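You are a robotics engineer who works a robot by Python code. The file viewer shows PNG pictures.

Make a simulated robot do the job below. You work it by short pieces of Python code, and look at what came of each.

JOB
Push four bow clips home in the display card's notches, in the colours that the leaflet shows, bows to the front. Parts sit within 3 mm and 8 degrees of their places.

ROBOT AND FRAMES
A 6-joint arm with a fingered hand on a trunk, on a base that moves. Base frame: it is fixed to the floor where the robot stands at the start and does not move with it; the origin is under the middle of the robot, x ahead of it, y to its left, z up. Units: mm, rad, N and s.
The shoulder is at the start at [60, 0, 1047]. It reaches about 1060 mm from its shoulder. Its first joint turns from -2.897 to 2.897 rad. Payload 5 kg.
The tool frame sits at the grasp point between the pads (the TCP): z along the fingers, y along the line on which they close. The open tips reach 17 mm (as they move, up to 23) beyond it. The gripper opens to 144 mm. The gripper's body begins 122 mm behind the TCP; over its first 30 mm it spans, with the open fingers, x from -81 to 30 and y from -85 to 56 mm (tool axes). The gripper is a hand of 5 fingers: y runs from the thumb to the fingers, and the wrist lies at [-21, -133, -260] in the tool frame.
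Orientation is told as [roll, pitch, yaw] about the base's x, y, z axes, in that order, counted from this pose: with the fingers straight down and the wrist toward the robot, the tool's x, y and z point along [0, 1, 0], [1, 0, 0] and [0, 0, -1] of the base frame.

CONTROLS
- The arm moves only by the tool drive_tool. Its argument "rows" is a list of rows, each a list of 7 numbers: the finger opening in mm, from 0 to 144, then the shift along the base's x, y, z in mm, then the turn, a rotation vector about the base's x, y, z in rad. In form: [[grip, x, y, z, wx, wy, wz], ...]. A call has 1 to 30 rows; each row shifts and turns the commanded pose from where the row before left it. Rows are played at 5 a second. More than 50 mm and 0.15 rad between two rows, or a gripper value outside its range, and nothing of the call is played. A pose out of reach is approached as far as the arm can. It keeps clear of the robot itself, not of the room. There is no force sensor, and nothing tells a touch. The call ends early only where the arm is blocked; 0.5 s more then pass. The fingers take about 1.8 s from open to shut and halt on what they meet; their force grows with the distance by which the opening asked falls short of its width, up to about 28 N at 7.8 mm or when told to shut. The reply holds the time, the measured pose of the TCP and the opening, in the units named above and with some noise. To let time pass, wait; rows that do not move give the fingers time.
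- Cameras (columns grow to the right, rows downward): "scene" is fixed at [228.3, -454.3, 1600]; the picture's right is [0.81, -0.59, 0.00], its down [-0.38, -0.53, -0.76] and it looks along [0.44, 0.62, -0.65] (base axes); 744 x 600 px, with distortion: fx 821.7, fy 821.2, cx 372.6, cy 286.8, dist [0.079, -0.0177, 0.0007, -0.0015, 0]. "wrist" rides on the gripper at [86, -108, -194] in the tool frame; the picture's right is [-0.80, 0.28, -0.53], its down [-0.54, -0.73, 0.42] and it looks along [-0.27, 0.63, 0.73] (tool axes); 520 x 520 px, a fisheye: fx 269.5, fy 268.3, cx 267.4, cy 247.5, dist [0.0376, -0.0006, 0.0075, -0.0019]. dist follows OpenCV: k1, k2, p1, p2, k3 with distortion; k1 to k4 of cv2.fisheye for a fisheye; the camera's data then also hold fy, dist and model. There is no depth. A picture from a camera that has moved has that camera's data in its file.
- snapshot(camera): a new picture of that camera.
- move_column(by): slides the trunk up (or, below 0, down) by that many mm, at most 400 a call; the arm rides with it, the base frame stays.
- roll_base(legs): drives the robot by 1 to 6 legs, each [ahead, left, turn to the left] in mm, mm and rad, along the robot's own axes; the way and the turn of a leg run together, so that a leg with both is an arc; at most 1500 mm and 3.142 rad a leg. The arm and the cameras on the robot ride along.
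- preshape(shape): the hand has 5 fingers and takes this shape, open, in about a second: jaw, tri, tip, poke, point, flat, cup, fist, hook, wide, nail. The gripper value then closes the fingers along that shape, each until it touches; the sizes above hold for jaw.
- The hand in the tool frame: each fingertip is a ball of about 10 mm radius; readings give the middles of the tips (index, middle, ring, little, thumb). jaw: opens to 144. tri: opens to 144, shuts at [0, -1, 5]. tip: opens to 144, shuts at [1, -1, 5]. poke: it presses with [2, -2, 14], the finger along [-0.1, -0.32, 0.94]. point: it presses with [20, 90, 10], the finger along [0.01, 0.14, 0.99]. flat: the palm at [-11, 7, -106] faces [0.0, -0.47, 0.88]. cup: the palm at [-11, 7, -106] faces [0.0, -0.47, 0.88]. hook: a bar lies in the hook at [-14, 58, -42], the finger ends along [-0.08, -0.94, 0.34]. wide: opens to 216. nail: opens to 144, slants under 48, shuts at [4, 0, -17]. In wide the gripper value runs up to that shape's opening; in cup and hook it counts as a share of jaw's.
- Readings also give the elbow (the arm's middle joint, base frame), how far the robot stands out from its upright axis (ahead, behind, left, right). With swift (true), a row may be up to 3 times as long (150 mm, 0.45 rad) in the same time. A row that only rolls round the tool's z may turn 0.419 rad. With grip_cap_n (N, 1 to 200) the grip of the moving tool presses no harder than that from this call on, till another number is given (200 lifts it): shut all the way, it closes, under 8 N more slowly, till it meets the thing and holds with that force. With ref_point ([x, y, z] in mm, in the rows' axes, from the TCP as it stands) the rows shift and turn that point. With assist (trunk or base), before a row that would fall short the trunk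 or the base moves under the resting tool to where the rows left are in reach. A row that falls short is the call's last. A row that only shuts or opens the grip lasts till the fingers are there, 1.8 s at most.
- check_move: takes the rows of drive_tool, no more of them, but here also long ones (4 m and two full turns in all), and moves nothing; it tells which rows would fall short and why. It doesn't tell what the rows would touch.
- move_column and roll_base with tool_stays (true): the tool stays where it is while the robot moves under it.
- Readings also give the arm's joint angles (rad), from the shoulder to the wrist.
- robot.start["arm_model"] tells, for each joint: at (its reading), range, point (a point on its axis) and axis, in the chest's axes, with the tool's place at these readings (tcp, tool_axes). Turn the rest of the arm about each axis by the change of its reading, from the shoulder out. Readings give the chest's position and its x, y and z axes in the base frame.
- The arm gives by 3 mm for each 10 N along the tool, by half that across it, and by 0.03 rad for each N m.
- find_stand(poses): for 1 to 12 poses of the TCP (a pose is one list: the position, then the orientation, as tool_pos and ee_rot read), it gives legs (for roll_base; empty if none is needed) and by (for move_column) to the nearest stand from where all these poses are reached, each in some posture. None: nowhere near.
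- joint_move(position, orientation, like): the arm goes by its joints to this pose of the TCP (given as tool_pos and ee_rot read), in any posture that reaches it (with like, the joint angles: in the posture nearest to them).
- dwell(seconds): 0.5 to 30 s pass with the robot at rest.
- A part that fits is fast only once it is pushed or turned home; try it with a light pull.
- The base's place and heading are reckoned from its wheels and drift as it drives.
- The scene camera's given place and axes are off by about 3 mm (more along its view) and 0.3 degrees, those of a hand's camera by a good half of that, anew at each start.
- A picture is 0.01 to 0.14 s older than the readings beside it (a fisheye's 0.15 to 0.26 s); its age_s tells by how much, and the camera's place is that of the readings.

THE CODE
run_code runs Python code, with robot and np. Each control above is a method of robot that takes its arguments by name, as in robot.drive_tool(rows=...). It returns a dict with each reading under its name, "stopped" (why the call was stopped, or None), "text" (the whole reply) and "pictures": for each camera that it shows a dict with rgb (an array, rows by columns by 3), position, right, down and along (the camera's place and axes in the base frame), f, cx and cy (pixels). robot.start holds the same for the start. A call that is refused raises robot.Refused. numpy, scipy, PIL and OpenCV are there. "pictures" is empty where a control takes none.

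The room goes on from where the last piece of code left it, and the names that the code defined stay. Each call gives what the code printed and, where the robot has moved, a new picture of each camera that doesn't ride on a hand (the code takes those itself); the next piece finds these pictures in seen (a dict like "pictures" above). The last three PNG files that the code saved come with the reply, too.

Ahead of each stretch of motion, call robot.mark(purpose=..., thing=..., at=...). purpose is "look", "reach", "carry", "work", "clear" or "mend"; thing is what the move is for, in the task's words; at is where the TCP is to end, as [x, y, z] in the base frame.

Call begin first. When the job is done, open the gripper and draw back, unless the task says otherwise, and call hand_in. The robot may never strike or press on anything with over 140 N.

Request:
begin()

```text
The code runs in /workdir/runs/start0.
t: 0.0
tool_pos: [394.6, -323.6, 1026.4]
ee_rot: [0.0, 0.001, -0.002]
finger_gap: 143.6
shape: jaw
fingertips: [[9.2, 81.5, 5.2], [-15.9, 82.2, 6.2], [-38.9, 83.2, -0.4], [-61.1, 79.5, -26.1], [-0.1, -82.7, 3.2]]
joint angles: [1.044, -0.099, 0.0, 2.049, 0.386, 1.121, -1.689]
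elbow: [64.2, -3.7, 1403.3]
trunk travel left (down, up): [-456.0, 134.0]
robot x, y, heading: [-3.5, -0.3, 0.003]
stands out: [502.0, 319.0, 319.0, 413.0]
chest position: [0.1, -0.1, 1046.5]
chest axes: [[1.0, 0.0, -0.0002], [0.0, 1.0, 0.0004], [0.0002, -0.0004, 1.0]]
at 0 s; pictures: scene
```

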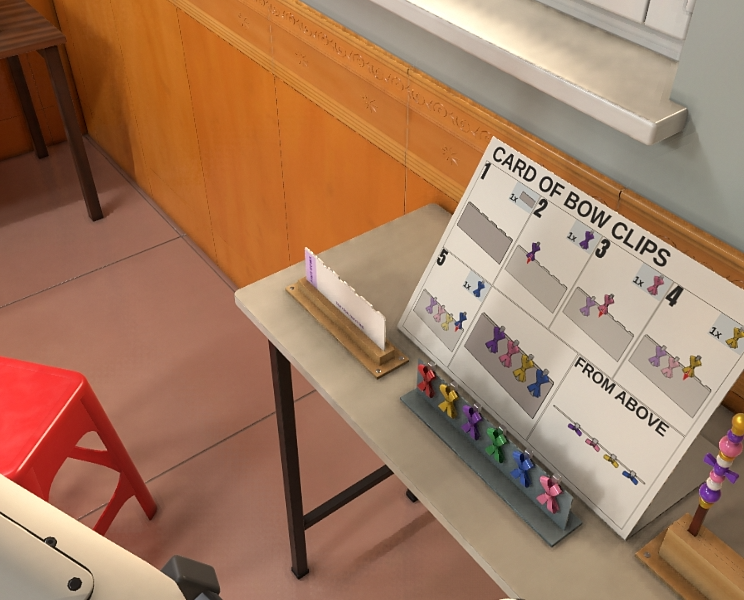

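```python
from PIL import Image
import cv2, os
print(os.getcwd())
print({k:v for k,v in robot.start.items() if k not in ('pictures',)})
p=robot.start['pictures']['scene']
print({k:v for k,v in p.items() if k!='rgb'})
def crop(img,box,s,name):
    im=Image.fromarray(img).crop(box); im=im.resize((im.width*s,im.height*s),Image.BICUBIC); im.save(name)
ims=[robot.snapshot(camera='scene')['pictures']['scene']['rgb'] for i in range(8)]
avg=np.mean(ims,0).astype(np.uint8)
crop(avg,(380,130,744,550),3,'a.png')
crop(avg,(270,230,430,390),6,'b.png')
crop(avg,(390,340,600,560),5,'c.png')
```

```text
/workdir/runs/start0
{'stopped': None, 'text': 't: 0.0\ntool_pos: [394.6, -323.6, 1026.4]\nee_rot: [0.0, 0.001, -0.002]\nfinger_gap: 143.6\nshape: jaw\nfingertips: [[9.2, 81.5, 5.2], [-15.9, 82.2, 6.2], [-38.9, 83.2, -0.4], [-61.1, 79.5, -26.1], [-0.1, -82.7, 3.2]]\njoint angles: [1.044, -0.099, 0.0, 2.049, 0.386, 1.121, -1.689]\nelbow: [64.2, -3.7, 1403.3]\ntrunk travel left (down, up): [-456.0, 134.0]\nrobot x, y, heading: [-3.5, -0.3, 0.003]\nstands out: [502.0, 319.0, 319.0, 413.0]\nchest position: [0.1, -0.1, 1046.5]\nchest axes: [[1.0, 0.0, -0.0002], [0.0, 1.0, 0.0004], [0.0002, -0.0004, 1.0]]', 't': 0.0, 'tool_pos': [394.6, -323.6, 1026.4], 'ee_rot': [0.0, 0.001, -0.002], 'finger_gap': 143.6, 'shape': 'jaw', 'fingertips': [[9.2, 81.5, 5.2], [-15.9, 82.2, 6.2], [-38.9, 83.2, -0.4], [-61.1, 79.5, -26.1], [-0.1, -82.7, 3.2]], 'joint angles': [1.044, -0.099, 0.0, 2.049, 0.386, 1.121, -1.689], 'elbow': [64.2, -3.7, 1403.3], 'trunk travel left (down, up)': [-456.0, 134.0], 'robot x, y, heading': [-3.5, -0.3, 0.003], 'stands out': [502.0, 319.0, 319.0, 413.0], 'chest position': [0.1, -0.1, 1046.5], 'chest axes': [[1.0, 0.0, -0.0002], [0.0, 1.0, 0.0004], [0.0002, -0.0004, 1.0]], 'arm_model':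 {'at': [1.04353, -0.09879, 0.0, 2.04849, 0.38607, 1.11998, -1.68861], 'range': [[-2.86234, 2.86234], [-1.46608, 2.05949], [0.0, 0.0], [0.03491, 2.56563], [-2.86234, 2.86234], [-2.86234, 2.86234], [-3.00197, 3.00197]], 'point': [[59.8, 0.3, -171.4], [59.8, 0.4, 0.3], [54.5, 9.5, 105.9], [61.8, -3.0, 356.1], [130.4, -120.9, 344.0], [260.9, -344.9, 240.9], [303.0, -345.0, 185.0]], 'axis': [[0.0002, -0.0004, -1.0], [0.8642, 0.5032, 0.0], [0.0, 0.0, 0.0], [0.8642, 0.5032, 0.0], [0.4676, -0.803, -0.3695], [0.9877, -0.1021, 0.1182], [0.6019, -0.0005, -0.7986]], 'slides': [False, False, False, False, False, False, False], 'tcp': [394.2, -323.8, -19.3], 'tool_axes': [[0.0003, 1.0, -0.0004], [1.0, -0.0003, 0.0001], [0.0001, -0.0004, -1.0]]}}
{'position': array([ 228.3, -454.3, 1600. ]), 'right': array([ 0.8107, -0.5854,  0.    ]), 'down': array([-0.3809, -0.5275, -0.7594]), 'along': array([ 0.4446,  0.6156, -0.6507]), 'f': 821.7, 'cx': 372.6, 'cy': 286.8, 'fy': 821.2, 'dist': array([ 0.079 , -0.0177,  0.0007, -0.0015,  0.    ]), 'model': 'radial', 'age_s': 0.038}
at 0 s; pictures: a.png, b.png, c.png
```

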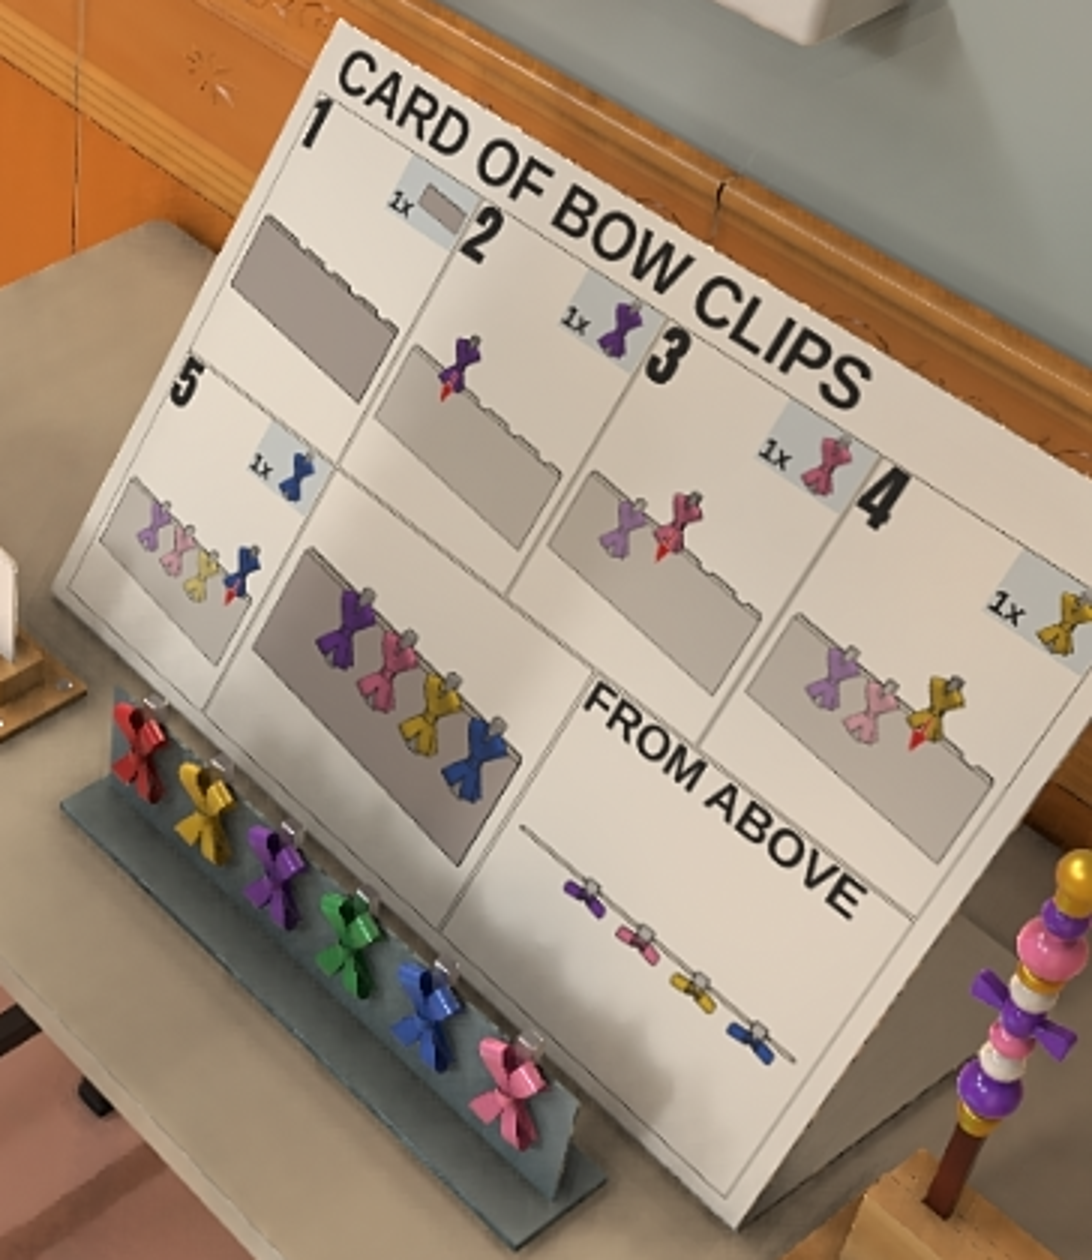

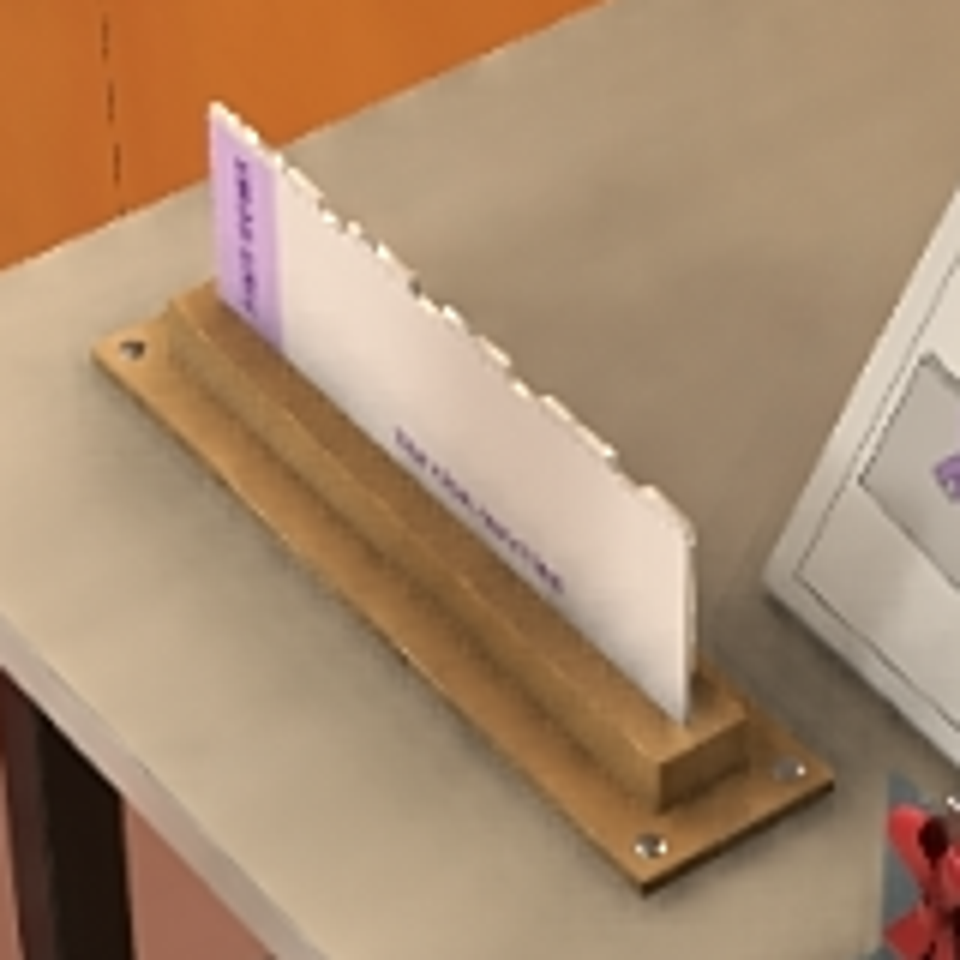

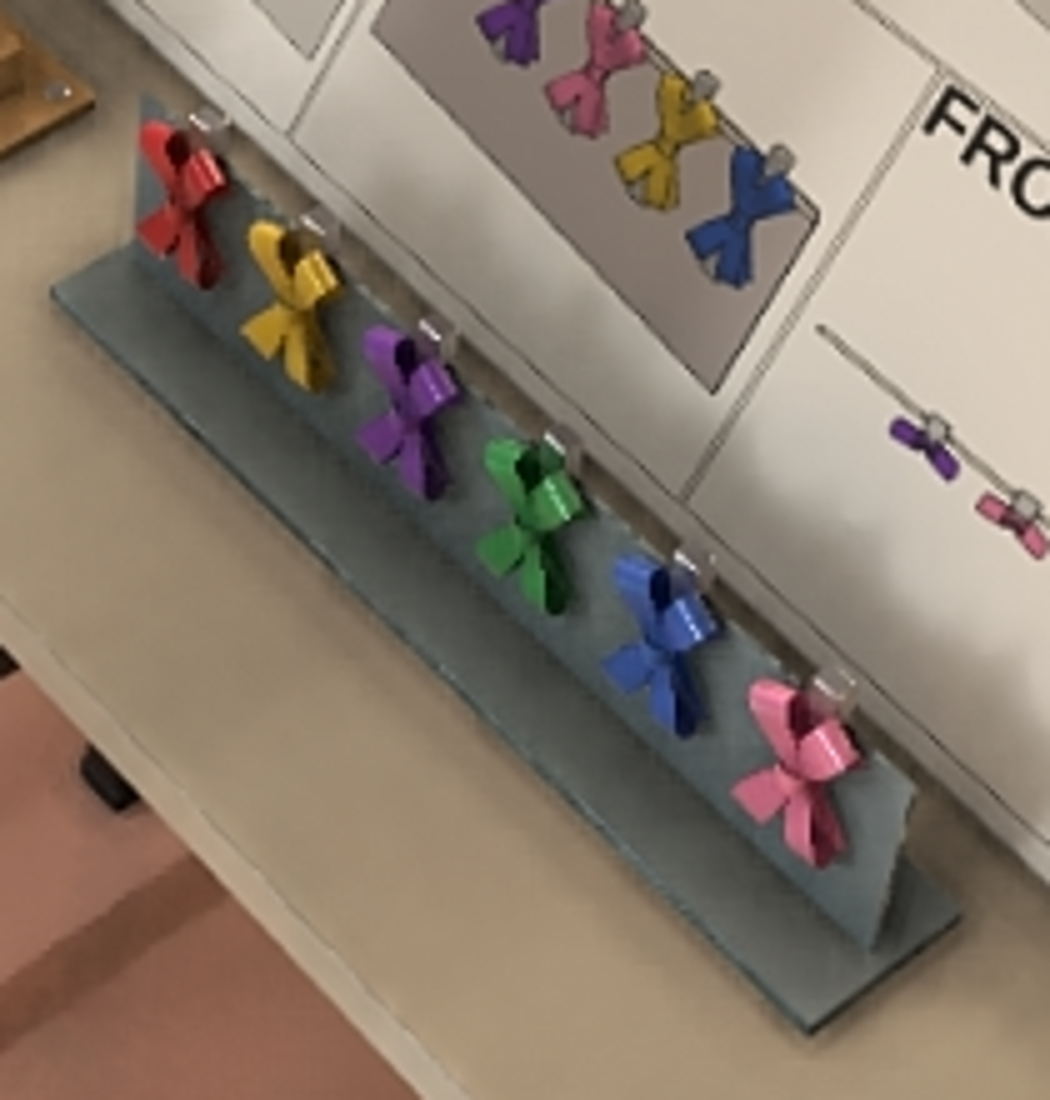

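```python
r=robot.snapshot(camera='wrist'); w0=r['pictures']['wrist']
print({k:v for k,v in w0.items() if k!='rgb'})
Image.fromarray(w0['rgb']).resize((1040,1040),Image.BICUBIC).save('a.png')
S=dict(p); S['rgb']=avg
def ray(c,uv):
    K=np.array([[c['f'],0,c['cx']],[0,c['fy'],c['cy']],[0,0,1.]])
    pt=np.array(uv,float).reshape(-1,1,2)
    if c['model']=='radial': n=cv2.undistortPoints(pt,K,np.array(c['dist'],float))
    else: n=cv2.fisheye.undistortPoints(pt,K,np.array(c['dist'],float))
    n=n.reshape(-1,2)
    d=n[:,:1]*np.array(c['right'])+n[:,1:]*np.array(c['down'])+np.array(c['along'])
    d/=np.linalg.norm(d,axis=1,keepdims=True)
    return d[0] if np.ndim(uv)==1 else d
def proj(c,P):
    P=np.array(P,float); one=P.ndim==1
    Q=(P.reshape(-1,3)-np.array(c['position']))@np.array([c['right'],c['down'],c['along']]).T
    K=np.array([[c['f'],0,c['cx']],[0,c['fy'],c['cy']],[0,0,1.]])
    if c['model']=='radial': uv=cv2.projectPoints(Q.reshape(-1,1,3),np.zeros(3),np.zeros(3),K,np.array(c['dist'],float))[0].reshape(-1,2)
    else:
        rr=np.hypot(Q[:,0],Q[:,1]); th=np.arctan2(rr,Q[:,2]); k=c['dist']
        td=th*(1+k[0]*th**2+k[1]*th**4+k[2]*th**6+k[3]*th**8)
        uv=np.stack([c['f']*td*Q[:,0]/rr+c['cx'],c['fy']*td*Q[:,1]/rr+c['cy']],1)
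    return uv[0] if one else uv
def atz(c,uv,z):
    d=ray(c,uv); o=np.array(c['position']); return o+d*(z-o[2])/d[2]
def tri(obs):
    A=np.zeros((3,3));b=np.zeros(3)
    for c,uv in obs:
        d=ray(c,uv);M=np.eye(3)-np.outer(d,d);A+=M;b+=M@np.array(c['position'])
    P=np.linalg.solve(A,b)
    return P,[np.round(proj(c,P)-uv,1) for c,uv in obs]
for z in (700,750,800):
    print(z,[np.round(atz(S,uv,z)) for uv in [(235,293),(436,203),(285,289),(377,378),(409,361),(400,398),(552,546),(582,523),(398,328),(626,540)]])
```

```text
{'position': array([ 285.9, -236.7, 1221.2]), 'right': array([ 0.2846, -0.797 ,  0.5328]), 'down': array([-0.7264, -0.5419, -0.4226]), 'along': array([ 0.6256, -0.2668, -0.7331]), 'f': 269.5, 'cx': 267.4, 'cy': 247.5, 'fy': 268.3, 'dist': array([ 0.0376, -0.0006,  0.0075, -0.0019]), 'model': 'fisheye', 'age_s': 0.221}
700 [array([648., 518., 700.]), array([1085.,  526.,  700.]), array([721., 479., 700.]), array([726., 224., 700.]), array([787., 224., 700.]), array([730., 173., 700.]), array([ 736., -125.,  700.]), array([ 790., -124.,  700.]), array([817., 292., 700.]), array([ 816., -172.,  700.])]
750 [array([625., 464., 750.]), array([1038.,  471.,  750.]), array([694., 427., 750.]), array([699., 186., 750.]), array([756., 186., 750.]), array([702., 138., 750.]), array([ 708., -144.,  750.]), array([ 759., -143.,  750.]), array([784., 250., 750.]), array([ 783., -187.,  750.])]
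800 [array([602., 410., 800.]), array([990., 417., 800.]), array([666., 375., 800.]), array([671., 149., 800.]), array([724., 149., 800.]), array([674., 103., 800.]), array([ 680., -162.,  800.]), array([ 727., -161.,  800.]), array([752., 209., 800.]), array([ 751., -203.,  800.])]
at 0 s; pictures: a.png
```

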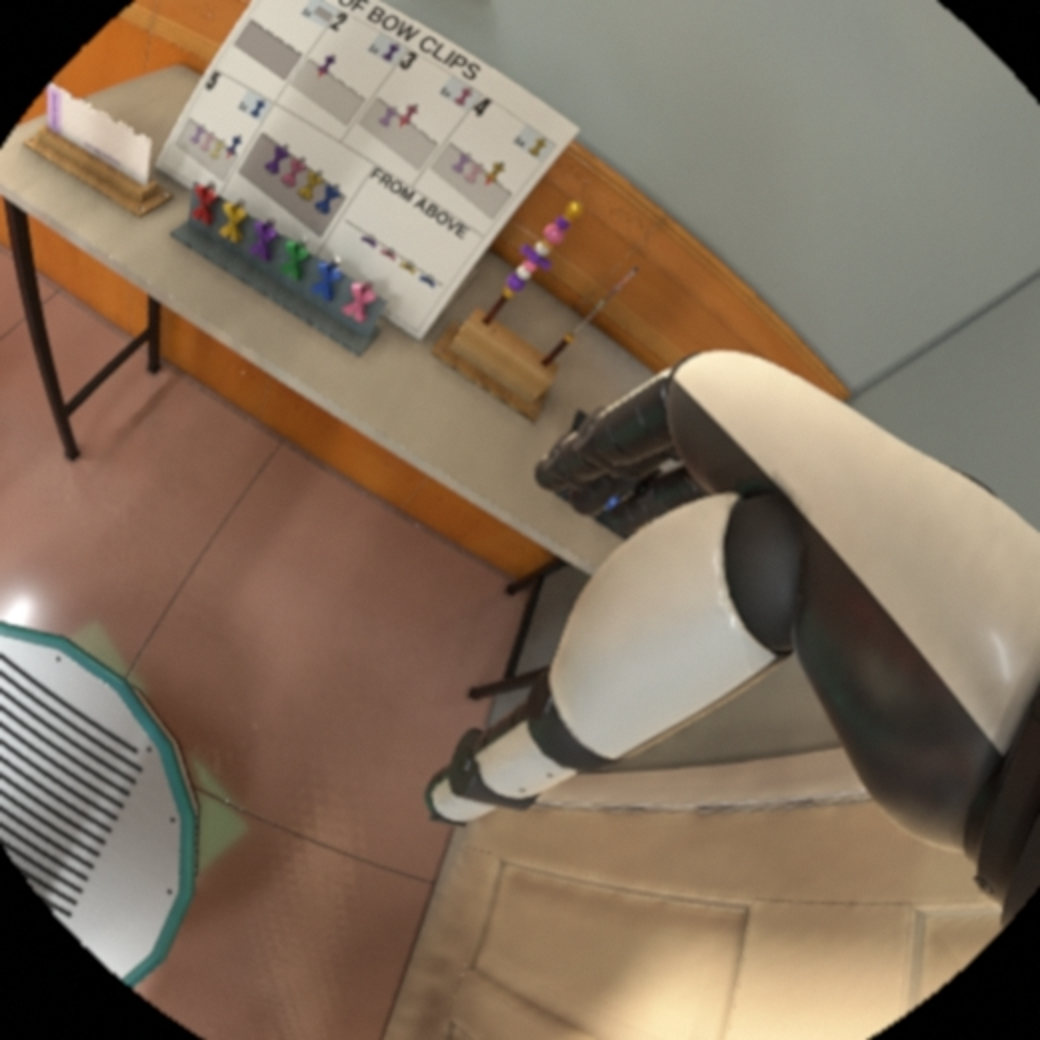

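```python
def snap(cam,n=6):
    ps=[robot.snapshot(camera=cam)['pictures'][cam] for i in range(n)]
    c=dict(ps[-1]); c['rgb']=np.mean([q['rgb'] for q in ps],0).round().astype(np.uint8)
    for k in ('position','right','down','along'): c[k]=np.mean([q[k] for q in ps],0)
    return c
from PIL import ImageDraw
def view(c,box,s,name,pts=None,step=10,gamma=1):
    img=c['rgb']
    if gamma!=1: img=(255*(img/255.)**gamma).astype(np.uint8)
    im=Image.fromarray(img).crop(box); im=im.resize((im.width*s,im.height*s),Image.BICUBIC)
    d=ImageDraw.Draw(im)
    for u in range((box[0]//step+1)*step,box[2],step):
        x=(u-box[0]+.5)*s; d.line([x,0,x,8],fill=(0,255,255)); d.text((x+2,8),str(u),fill=(0,255,255))
    for v in range((box[1]//step+1)*step,box[3],step):
        y=(v-box[1]+.5)*s; d.line([0,y,8,y],fill=(0,255,255)); d.text((10,y-5),str(v),fill=(0,255,255))
    if pts is not None:
        for uv in pts:
            x=(uv[0]-box[0]+.5)*s;y=(uv[1]-box[1]+.5)*s
            d.ellipse([x-2,y-2,x+2,y+2],fill=(0,255,0))
    im.save(name)
W0=snap('wrist',10); S=snap('scene',12)
view(W0,(0,20,120,130),8,'a.png'); view(W0,(75,75,225,190),7,'b.png')
```

```text
at 0 s; pictures: a.png, b.png
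```

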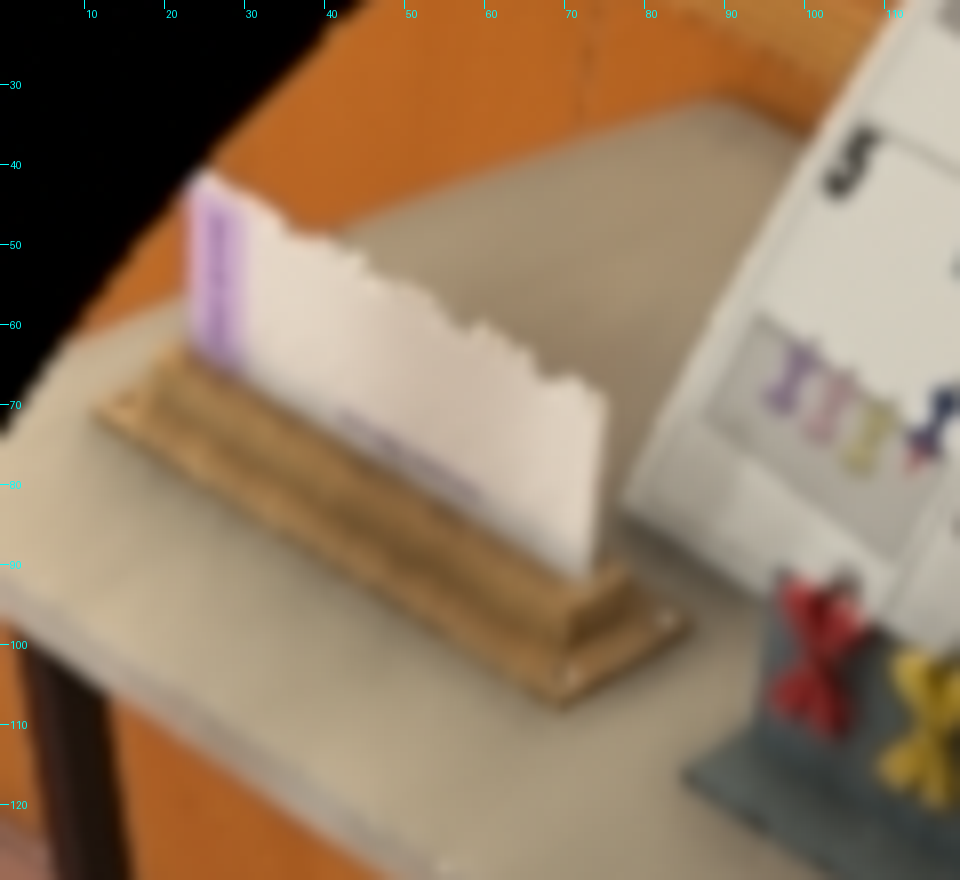

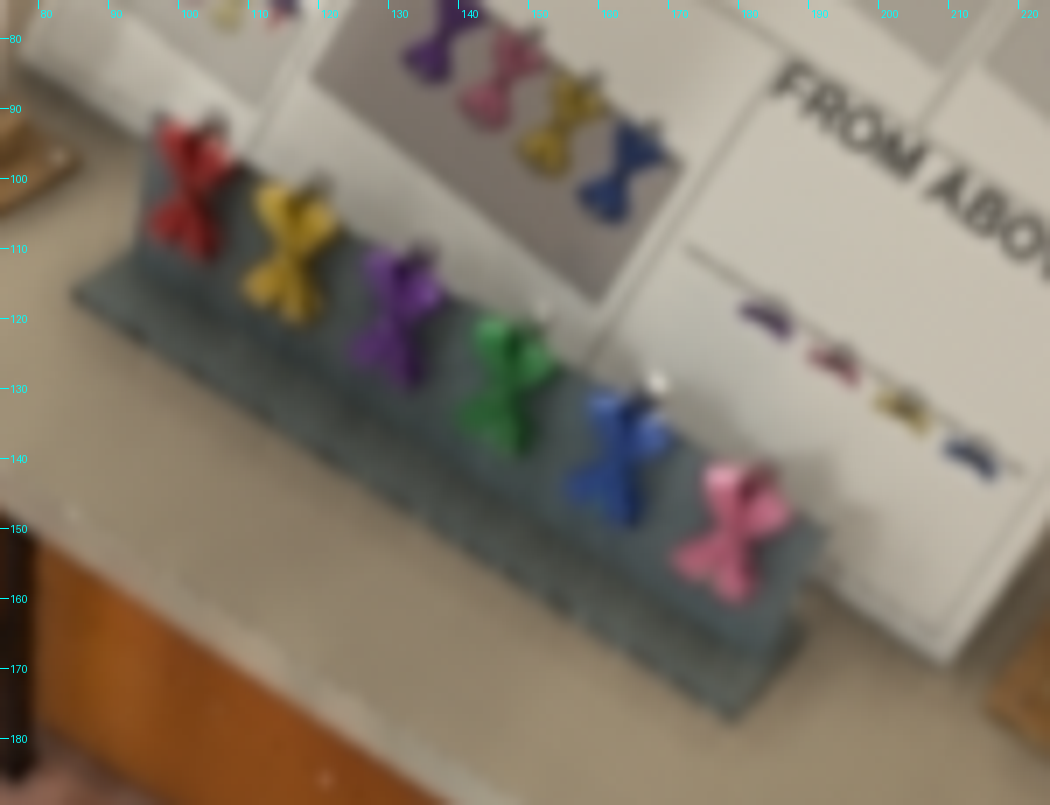

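```python
M={'cardTL':((305.3,246.5),(24.5,40.5)),'cardTR':((384.5,317.5),(75,69)),'cardBR':((383.7,349.8),(72.5,92)),
'baseFR':((377,377.8),(69.5,108)),'baseBR':((408.3,360.3),(86,97.5)),'baseFL':((284.8,288.7),(11,70.5)),
'railFL':((399.9,398.1),(84.5,116.3)),'railFR':((551.5,545.5),(179,177.3)),'railBR':((581.5,522.5),(189.5,165.5)),'railTR':((571.9,497.5),(193,150.5)),
'pink':((548.5,494.5),(179.5,151.5)),'blue':((520.9,469.1),(163,140)),'purple':((470.5,421.9),(131,119.5)),'yellow':((448,401),(116,110.5)),
'leafBR':((625.5,539.5),(209.7,169.7)),'leafBL':((397,328),(77,83))}
for k,(a,b) in M.items():
    P,e=tri([(S,a),(W0,b)]); print(k,np.round(P,1),e)
view(S,(460,390,580,520),8,'a.png'); view(S,(295,235,395,335),10,'b.png'); view(S,(455,300,660,500),5,'c.png')
```

```text
cardTL [704.9 380.8 859.9] [array([-2.5, -0.6]), array([1.5, 0.3])]
cardTR [710.1 191.3 858.4] [array([-2.4, -1.4]), array([1.4, 0.8])]
cardBR [715.4 198.3 789. ] [array([-1.9, -1.2]), array([1.1, 0.6])]
baseFR [691.  180.1 763.3] [array([-1.7, -1.2]), array([1. , 0.6])]
baseBR [742.1 175.8 771.1] [array([-1.8, -1.4]), array([1. , 0.7])]
baseFL [675.9 402.  777.7] [array([-2.5, -0.4]), array([1.5, 0.2])]
railFL [693.7 130.7 764.8] [array([-1.5, -1.4]), array([0.9, 0.7])]
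railFR [ 701.2 -146.8  763.2] [array([-0.2, -0.9]), array([0.1, 0.4])]
railBR [ 750.  -146.5  764.7] [array([-0.2, -0.6]), array([0.1, 0.3])]
railTR [ 721.  -144.2  835.3] [array([-0.4, -1.1]), array([0.2, 0.5])]
pink [ 712.9 -120.1  818.9] [array([-0.3, -0.8]), array([0.2, 0.4])]
blue [710.9 -77.  821.2] [array([-0.7, -1.6]), array([0.4, 0.8])]
purple [709.9  10.6 820.6] [array([-1.2, -1.7]), array([0.7, 0.9])]
yellow [710.4  54.3 818.4] [array([-1.5, -1.7]), array([0.9, 0.9])]
leafBR [ 771.1 -191.7  770.3] [array([-0.3, -1.2]), array([0.2, 0.5])]
leafBL [767.5 236.9 772.6] [array([-2.2, -1.4]), array([1.2, 0.7])]
at 0 s; pictures: a.png, b.png, c.png
```

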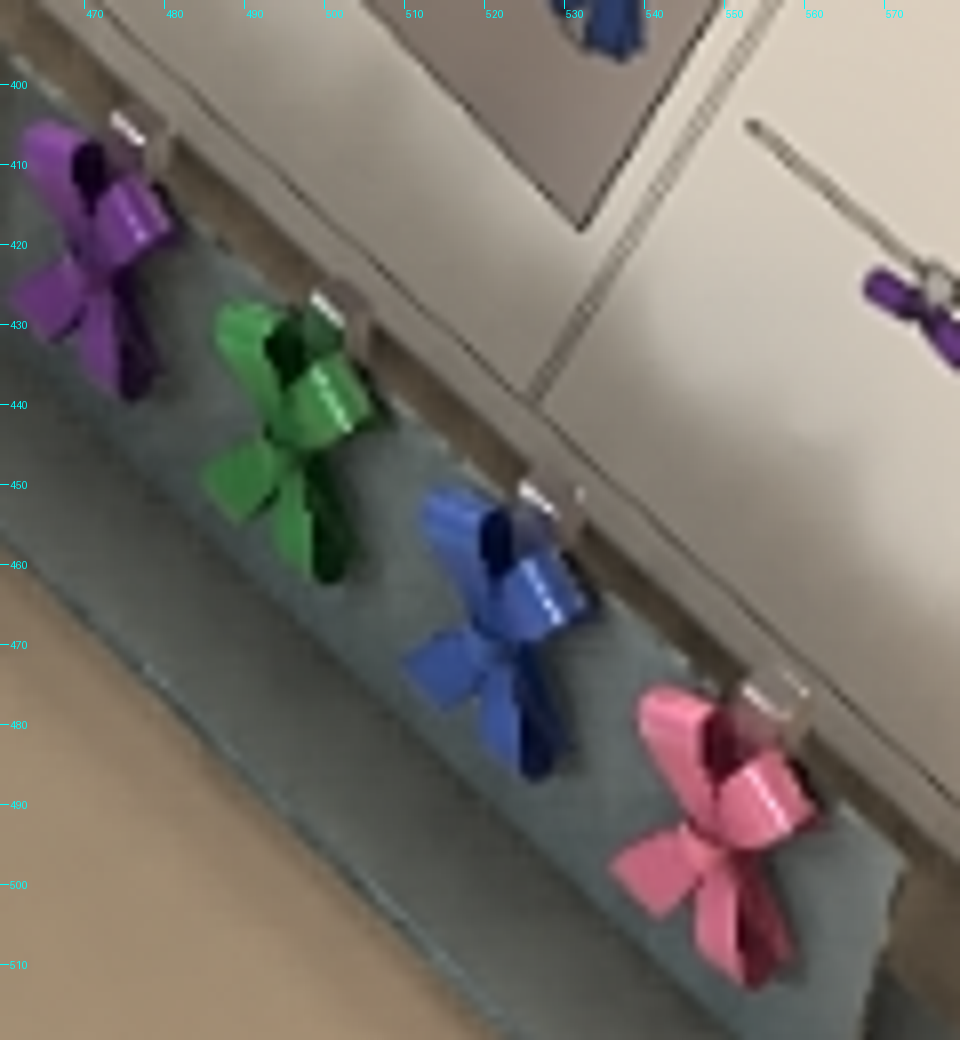

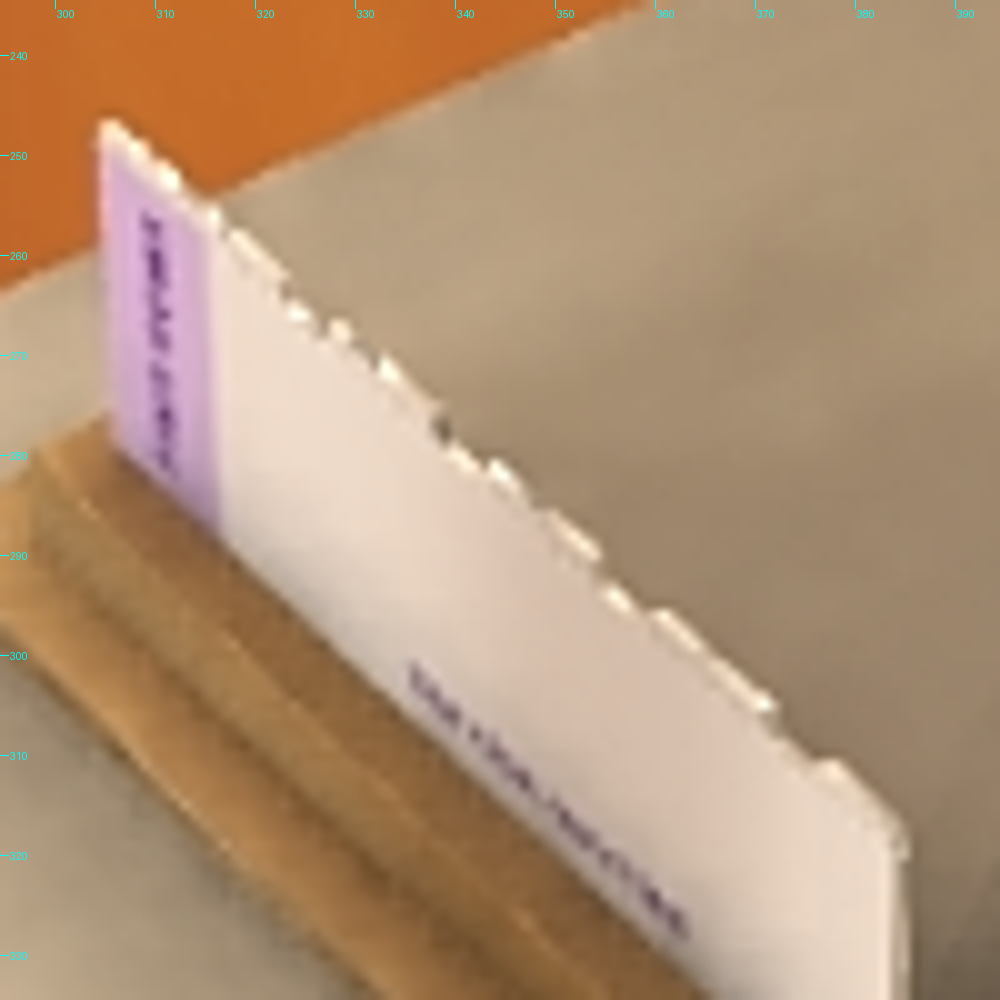

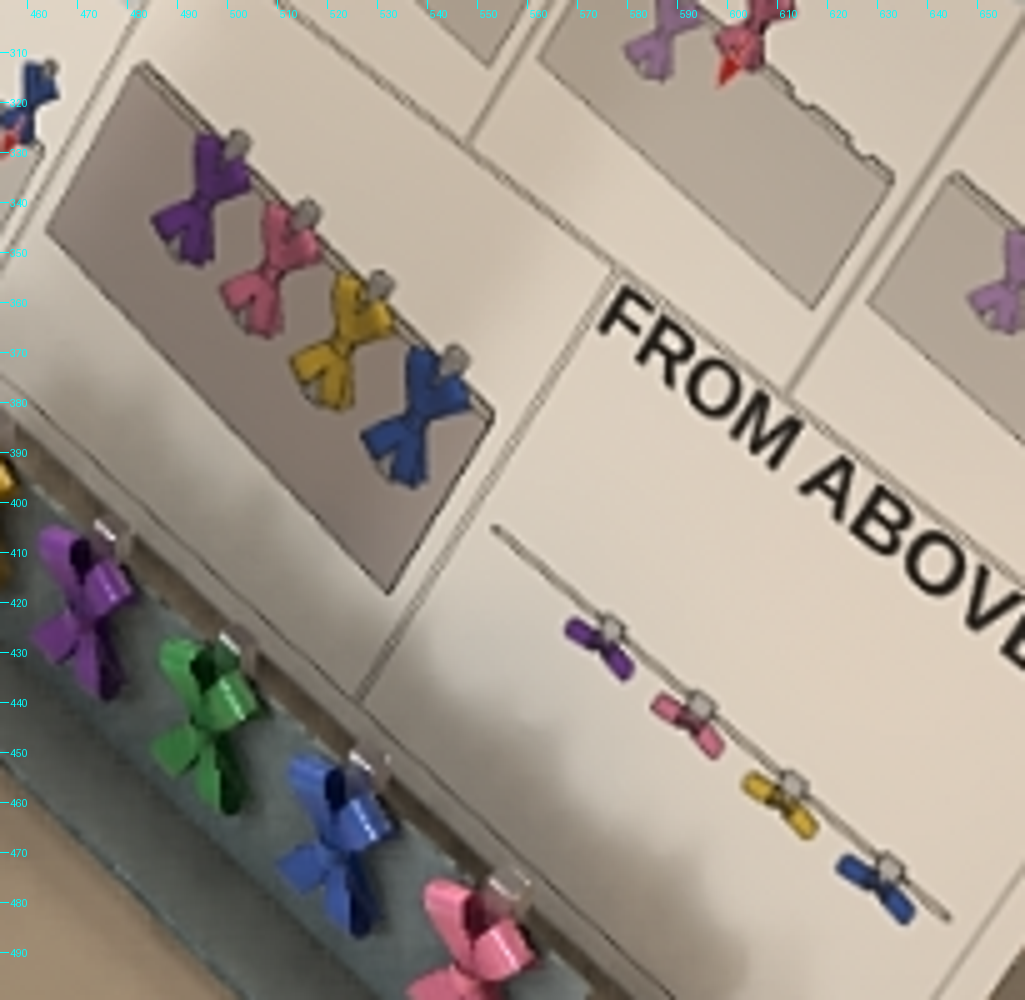

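```python
def aty(c,uv,y):
    d=ray(c,uv); o=np.array(c['position']); return o+d*(y-o[1])/d[1]
def atx(c,uv,x):
    d=ray(c,uv); o=np.array(c['position']); return o+d*(x-o[0])/d[0]
print('leaf TL',aty(S,(492.5,136),238),'TR',aty(W0,(289.5,65),-191))
print('bead top',tri([(S,(740,421)),(W0,(286.5,104))]))
for nm,uv in dict(purple=(476.5,405),green=(501,427),blue=(528,451),pink=(556.5,476)).items(): print(nm,atx(S,uv,721))
print(robot.check_move(rows=[[50,325,335,-185,0,0,0],[50,0,0,80,0,0,0],[50,-10,320,0,0,0,0],[50,0,0,-60,0,0,0]])['text'])
```

```text
leaf TL [ 926.42250952  238.         1034.97103709] TR [ 936.50070404 -191.         1037.06855511]
bead top (array([ 796.12919515, -243.65141015, 1008.89252311]), [array([-1., -2.]), array([0.3, 0.9])])
purple [721.          12.19929924 839.55141846]
green [721.         -31.05330456 840.81658402]
blue [721.         -75.81410411 842.52342293]
pink [ 721.         -119.97616664  844.72702285]
every row is in reach
fingertips at the last pose, as now bent (base frame): [[790.0, 340.0, 857.0], [791.0, 315.0, 856.0], [792.0, 292.0, 862.0], [789.0, 270.0, 888.0], [626.0, 331.0, 859.0]]
at 0 s; pictures: scene
```

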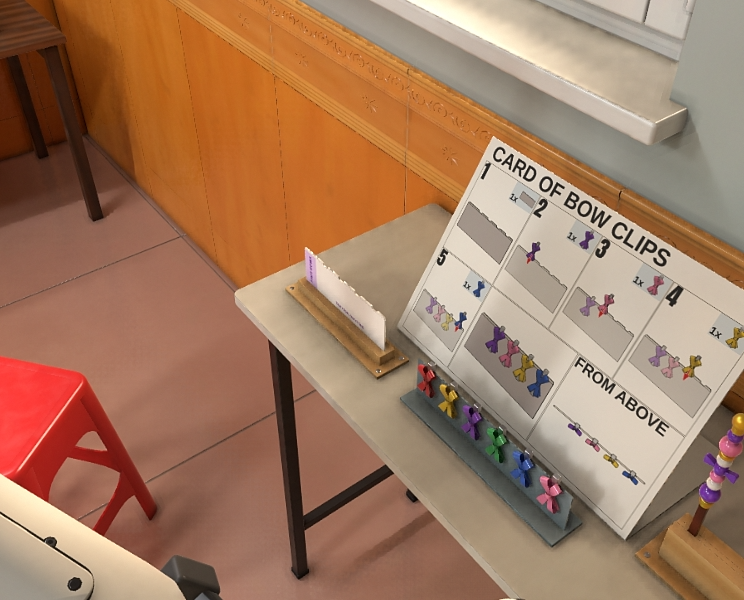

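```python
from scipy.spatial.transform import Rotation as Rot
robot.mark(purpose='reach',thing='purple bow clip',at=[718,11,838])
r=robot.preshape(shape='tip'); print(r['text'])
cmd=np.array([394.4,-323.7,1026.8]); grip=144
def path(pts,g=None,vmax=45,ease=True,**kw):
    """flowing path through pts (commanded positions)"""
    global cmd,grip,last
    P=np.vstack([cmd]+[np.array(q,float) for q in pts])
    L=np.r_[0,np.cumsum(np.linalg.norm(np.diff(P,axis=0),axis=1))]
    n=max(1,int(np.ceil(L[-1]/vmax*(1.3 if ease else 1))))
    if ease and n>2:
        w=np.minimum(1,np.minimum(np.arange(n)+.8,n-np.arange(n)-.2)/2.2); s=np.r_[0,np.cumsum(w)]/w.sum()
    else: s=np.linspace(0,1,n+1)
    Q=np.stack([np.interp(s*L[-1],L,P[:,k]) for k in range(3)],1)
    g1=grip if g is None else g
    G=grip+(g1-grip)*s[1:] if abs(g1-grip)>20 else np.full(n,g1)
    rows=[[float(G[i]),*map(float,Q[i+1]-Q[i]),0,0,0] for i in range(n)]
    last=robot.drive_tool(rows=rows,**kw); cmd=P[-1].copy(); grip=g1
    print('cmd',cmd.round(1),'got',last['tool_pos'],last['ee_rot'],'gap',last['finger_gap'],'stopped',last['stopped'],'t',last['t'])
    return last
r=path([[622,-90,960]],g=60); print(r['text'])
W1=snap('wrist',8); S1=snap('scene',4)
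view(W1,(0,0,520,520),2,'a.png',step=50)
```

```text
t: 0.9
tool_pos: [394.5, -323.6, 1026.7]
ee_rot: [0.0, 0.001, -0.003]
finger_gap: 139.9
shape: tip
fingertips: [[1.3, 76.4, 6.3], [-12.6, -4.9, -60.1], [-37.1, -9.8, -76.4], [-52.3, -13.7, -79.3], [-0.1, -82.7, 3.2]]
joint angles: [1.044, -0.099, 0.0, 2.049, 0.387, 1.119, -1.688]
elbow: [58.6, -3.5, 1402.5]
trunk travel left (down, up): [-456.0, 134.0]
robot x, y, heading: [-3.5, -0.3, 0.003]
stands out: [484.0, 319.0, 319.0, 413.0]
chest position: [0.1, -0.1, 1046.5]
chest axes: [[1.0, 0.0, -0.0002], [0.0, 1.0, 0.0004], [0.0002, -0.0004, 1.0]]
cmd [622. -90. 960.] got [622.5, -91.0, 960.0] [0.0, 0.001, -0.002] gap 58.7 stopped None t 4.0
t: 4.0
tool_pos: [622.5, -91.0, 960.0]
ee_rot: [0.0, 0.001, -0.002]
finger_gap: 58.7
shape: tip
fingertips: [[0.1, 40.1, 5.8], [-12.0, -5.3, -67.6], [-35.3, -10.5, -77.8], [-53.0, -11.8, -87.3], [0.1, -43.1, 3.5]]
joint angles: [0.258, 0.086, 0.0, 2.018, 0.244, 0.503, -0.675]
elbow: [126.7, -18.6, 1395.7]
joints allow a turn about the tool's z of: [0.0, -1.92]
trunk travel left (down, up): [-456.0, 134.0]
robot x, y, heading: [-3.5, -0.3, 0.003]
stands out: [695.0, 319.0, 319.0, 319.0]
chest position: [0.7, -0.0, 1047.9]
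chest axes: [[1.0, 0.0001, -0.0008], [-0.0001, 1.0, -0.0001], [0.0008, 0.0001, 1.0]]
at 4 s; pictures: scene, a.png
```

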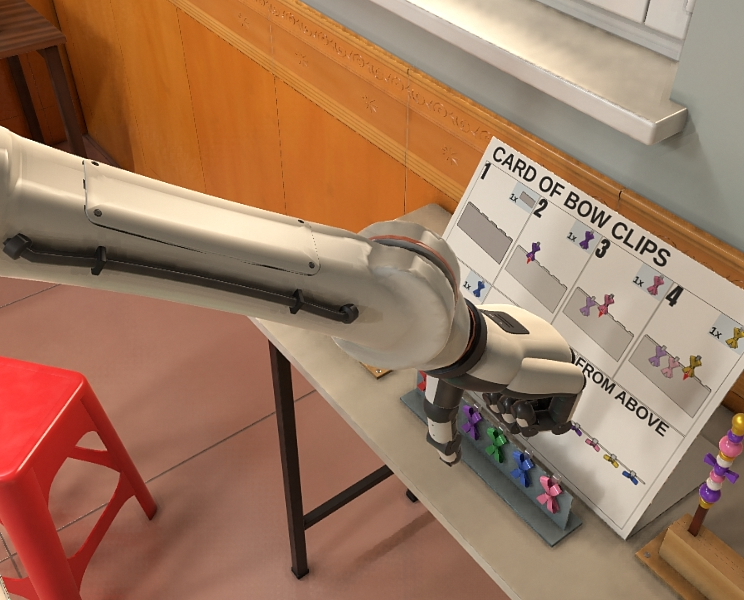

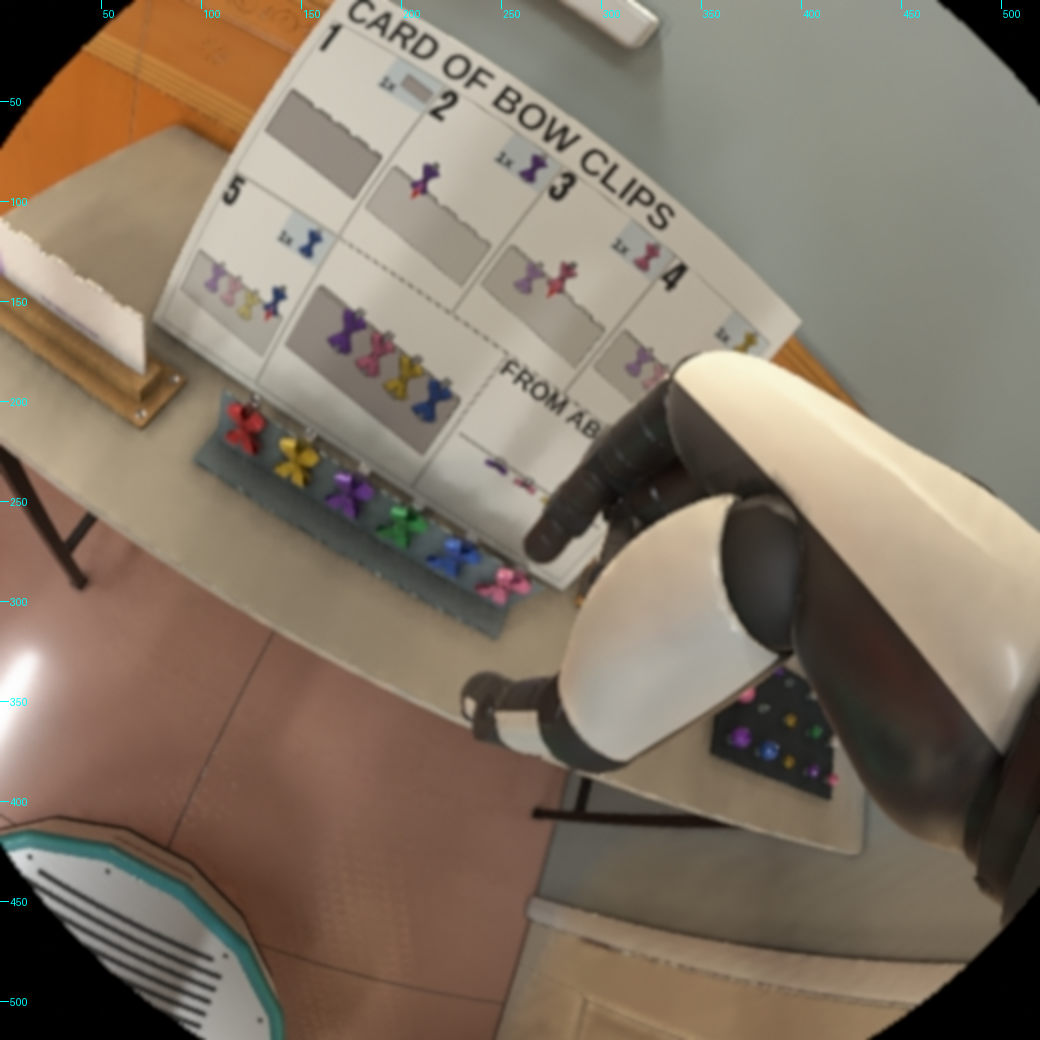

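```python
from scipy.optimize import least_squares
am=robot.start['arm_model']
def fk(q):
    R=np.eye(3);t=np.zeros(3)
    for i in range(7):
        a=np.array(am['axis'][i]);pt=np.array(am['point'][i])
        if np.linalg.norm(a)<.5: continue
        Ri=Rot.from_rotvec(a/np.linalg.norm(a)*(q[i]-am['at'][i])).as_matrix()
        t=t+R@(pt-Ri@pt);R=R@Ri
    return R@np.array(am['tcp'])+t,R@np.array(am['tool_axes']).T
R0=np.array([[0,1,0],[1,0,0],[0,0,-1.]]).T
def ik(P,q0,zc=1047,Rt=R0):
    def f(x):
        q=np.r_[x[:2],0,x[2:]];t,R=fk(q)
        return np.r_[t+[0,0,zc]-P,300*Rot.from_matrix(R@Rt.T).as_rotvec()]
    s=least_squares(f,np.r_[q0[:2],q0[3:]]);return np.r_[s.x[:2],0,s.x[2:]]
q=np.array(last['joint angles']);print(fk(q)[0]+[0,0,1047.9])
for zc in (1047,900):
  for P in ([718,11,890],[718,11,838],[718,-120,838],[718,55,838],[718,55,920],[708,330,920],[708,330,860],[708,210,860]):
    print(zc,P,ik(np.array(P),q,zc).round(2))
view(W1,(90,180,280,325),6,'a.png'); view(W1,(0,95,100,220),8,'b.png')
```

```text
[621.01064532 -91.40850883 962.33543382]
1047 [718, 11, 890] [ 0.02  0.39  0.    1.81 -0.04  0.34 -0.14]
1047 [718, 11, 838] [ 0.02  0.47  0.    1.84  0.01  0.22 -0.14]
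1047 [718, -120, 838] [ 0.26  0.51  0.    1.77  0.53  0.32 -0.88]
1047 [718, 55, 838] [-0.06  0.47  0.    1.83 -0.25  0.22  0.19]
1047 [718, 55, 920] [-0.06  0.35  0.    1.78 -0.21  0.42  0.04]
1047 [708, 330, 920] [-0.54  0.54  0.    1.49 -0.75  0.71  0.75]
1047 [708, 330, 860] [-0.54  0.62  0.    1.54 -0.83  0.6   0.91]
1047 [708, 210, 860] [-0.35  0.49  0.    1.74 -0.73  0.41  0.78]
900 [718, 11, 890] [ 0.02  0.24  0.    1.63 -0.17  0.72 -0.22]
900 [718, 11, 838] [ 0.02  0.28  0.    1.71 -0.12  0.59 -0.19]
900 [718, -120, 838] [ 0.26  0.33  0.    1.65  0.13  0.65 -0.64]
900 [718, 55, 838] [-0.06  0.28  0.    1.71 -0.23  0.59 -0.03]
900 [718, 55, 920] [-0.06  0.23  0.    1.58 -0.27  0.81 -0.12]
900 [708, 330, 920] [-0.54  0.45  0.    1.27 -0.69  1.04  0.43]
900 [708, 330, 860] [-0.54  0.47  0.    1.38 -0.7   0.89  0.55]
900 [708, 210, 860] [-0.35  0.32  0.    1.6  -0.55  0.74  0.38]
at 4 s; pictures: a.png, b.png
```

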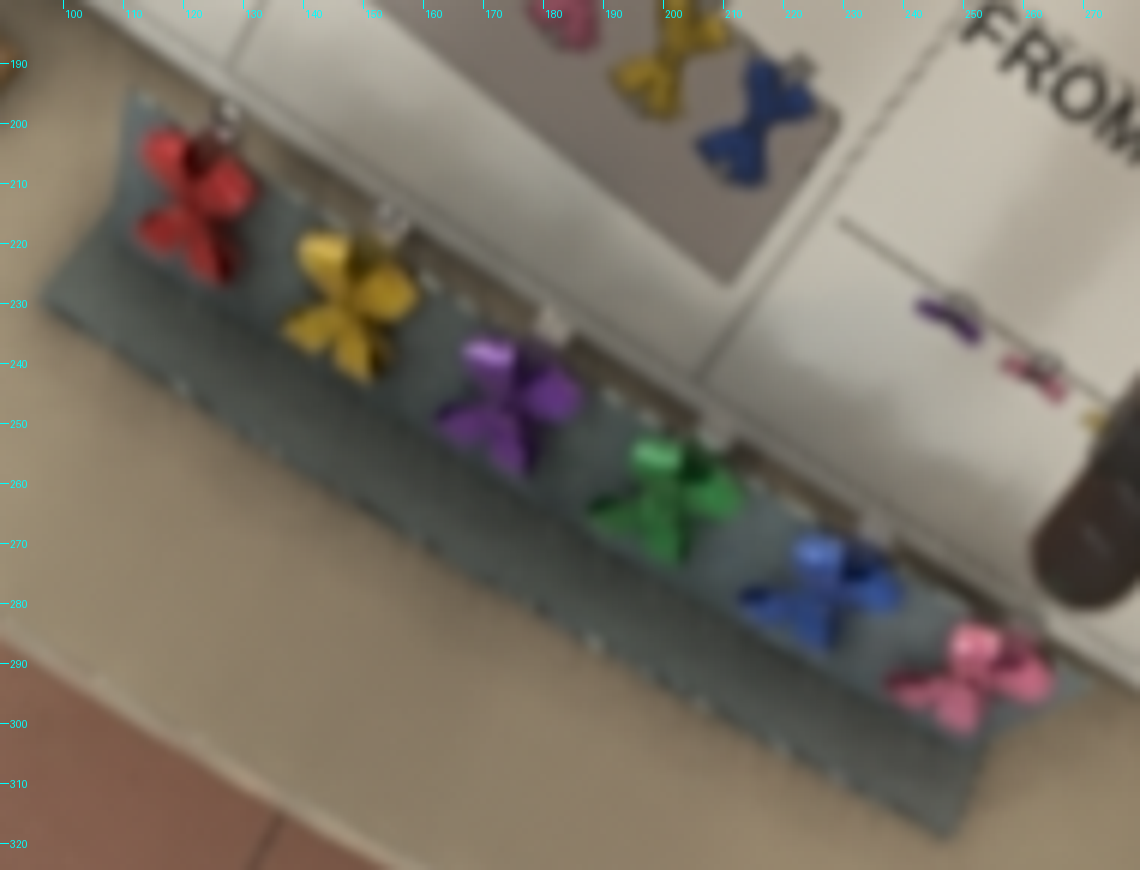

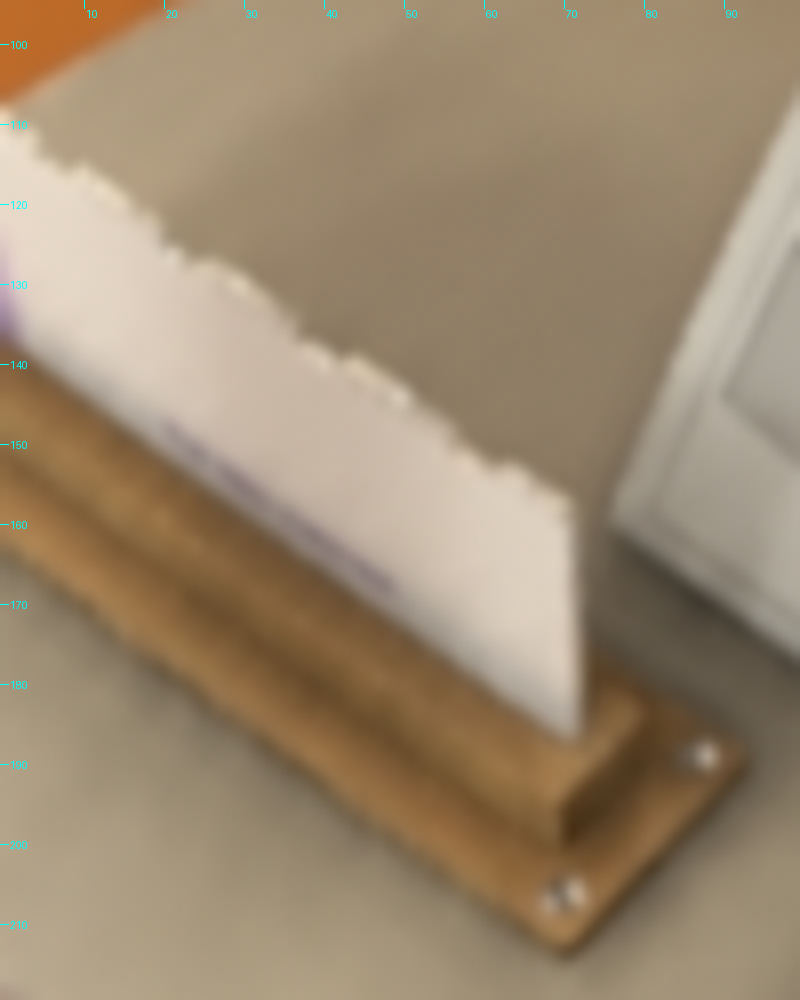

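```python
r=robot.move_column(by=-70); print(r['text'])
cmd=cmd+[0,0,-70]
r=path([[716,11,885]],g=44); print(r['text'])
W2=snap('wrist',10); S2=snap('scene',6)
view(W2,(0,0,520,520),2,'a.png',step=50); view(W2,(160,230,330,370),6,'b.png')
```

```text
t: 5.4
tool_pos: [623.8, -92.4, 891.3]
ee_rot: [0.0, 0.001, -0.002]
finger_gap: 59.0
shape: tip
fingertips: [[0.1, 40.1, 5.8], [-12.0, -5.3, -67.6], [-35.3, -10.5, -77.8], [-53.0, -11.8, -87.3], [0.1, -43.1, 3.5]]
joint angles: [0.26, 0.087, 0.0, 2.018, 0.246, 0.504, -0.679]
elbow: [125.1, -19.7, 1323.9]
trunk travel left (down, up): [-386.0, 204.0]
robot x, y, heading: [-3.5, -0.3, 0.003]
stands out: [695.0, 319.0, 319.0, 319.0]
chest position: [1.0, 0.7, 976.3]
chest axes: [[1.0, 0.0, -0.0008], [0.0, 1.0, -0.0001], [0.0008, 0.0001, 1.0]]
cmd [716.  11. 885.] got [715.4, 9.9, 886.1] [-0.002, 0.007, 0.0] gap 43.2 stopped None t 6.7
t: 6.7
tool_pos: [715.4, 9.9, 886.1]
ee_rot: [-0.002, 0.007, 0.0]
finger_gap: 43.2
shape: tip
fingertips: [[1.3, 29.7, 4.8], [-12.9, -5.4, -67.3], [-34.5, -10.9, -78.7], [-53.0, -11.8, -87.3], [0.2, -31.3, 4.0]]
joint angles: [0.021, 0.297, 0.0, 1.758, -0.105, 0.515, -0.173]
elbow: [202.0, -3.8, 1302.1]
joints allow a turn about the tool's z of: [0.0, 0.0]
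trunk travel left (down, up): [-386.0, 204.0]
robot x, y, heading: [-3.5, -0.3, 0.003]
stands out: [782.0, 319.0, 319.0, 319.0]
chest position: [1.4, 1.0, 976.3]
chest axes: [[1.0, -0.0001, -0.0012], [0.0001, 1.0, -0.0004], [0.0012, 0.0004, 1.0]]
at 7 s; pictures: scene, a.png, b.png
```

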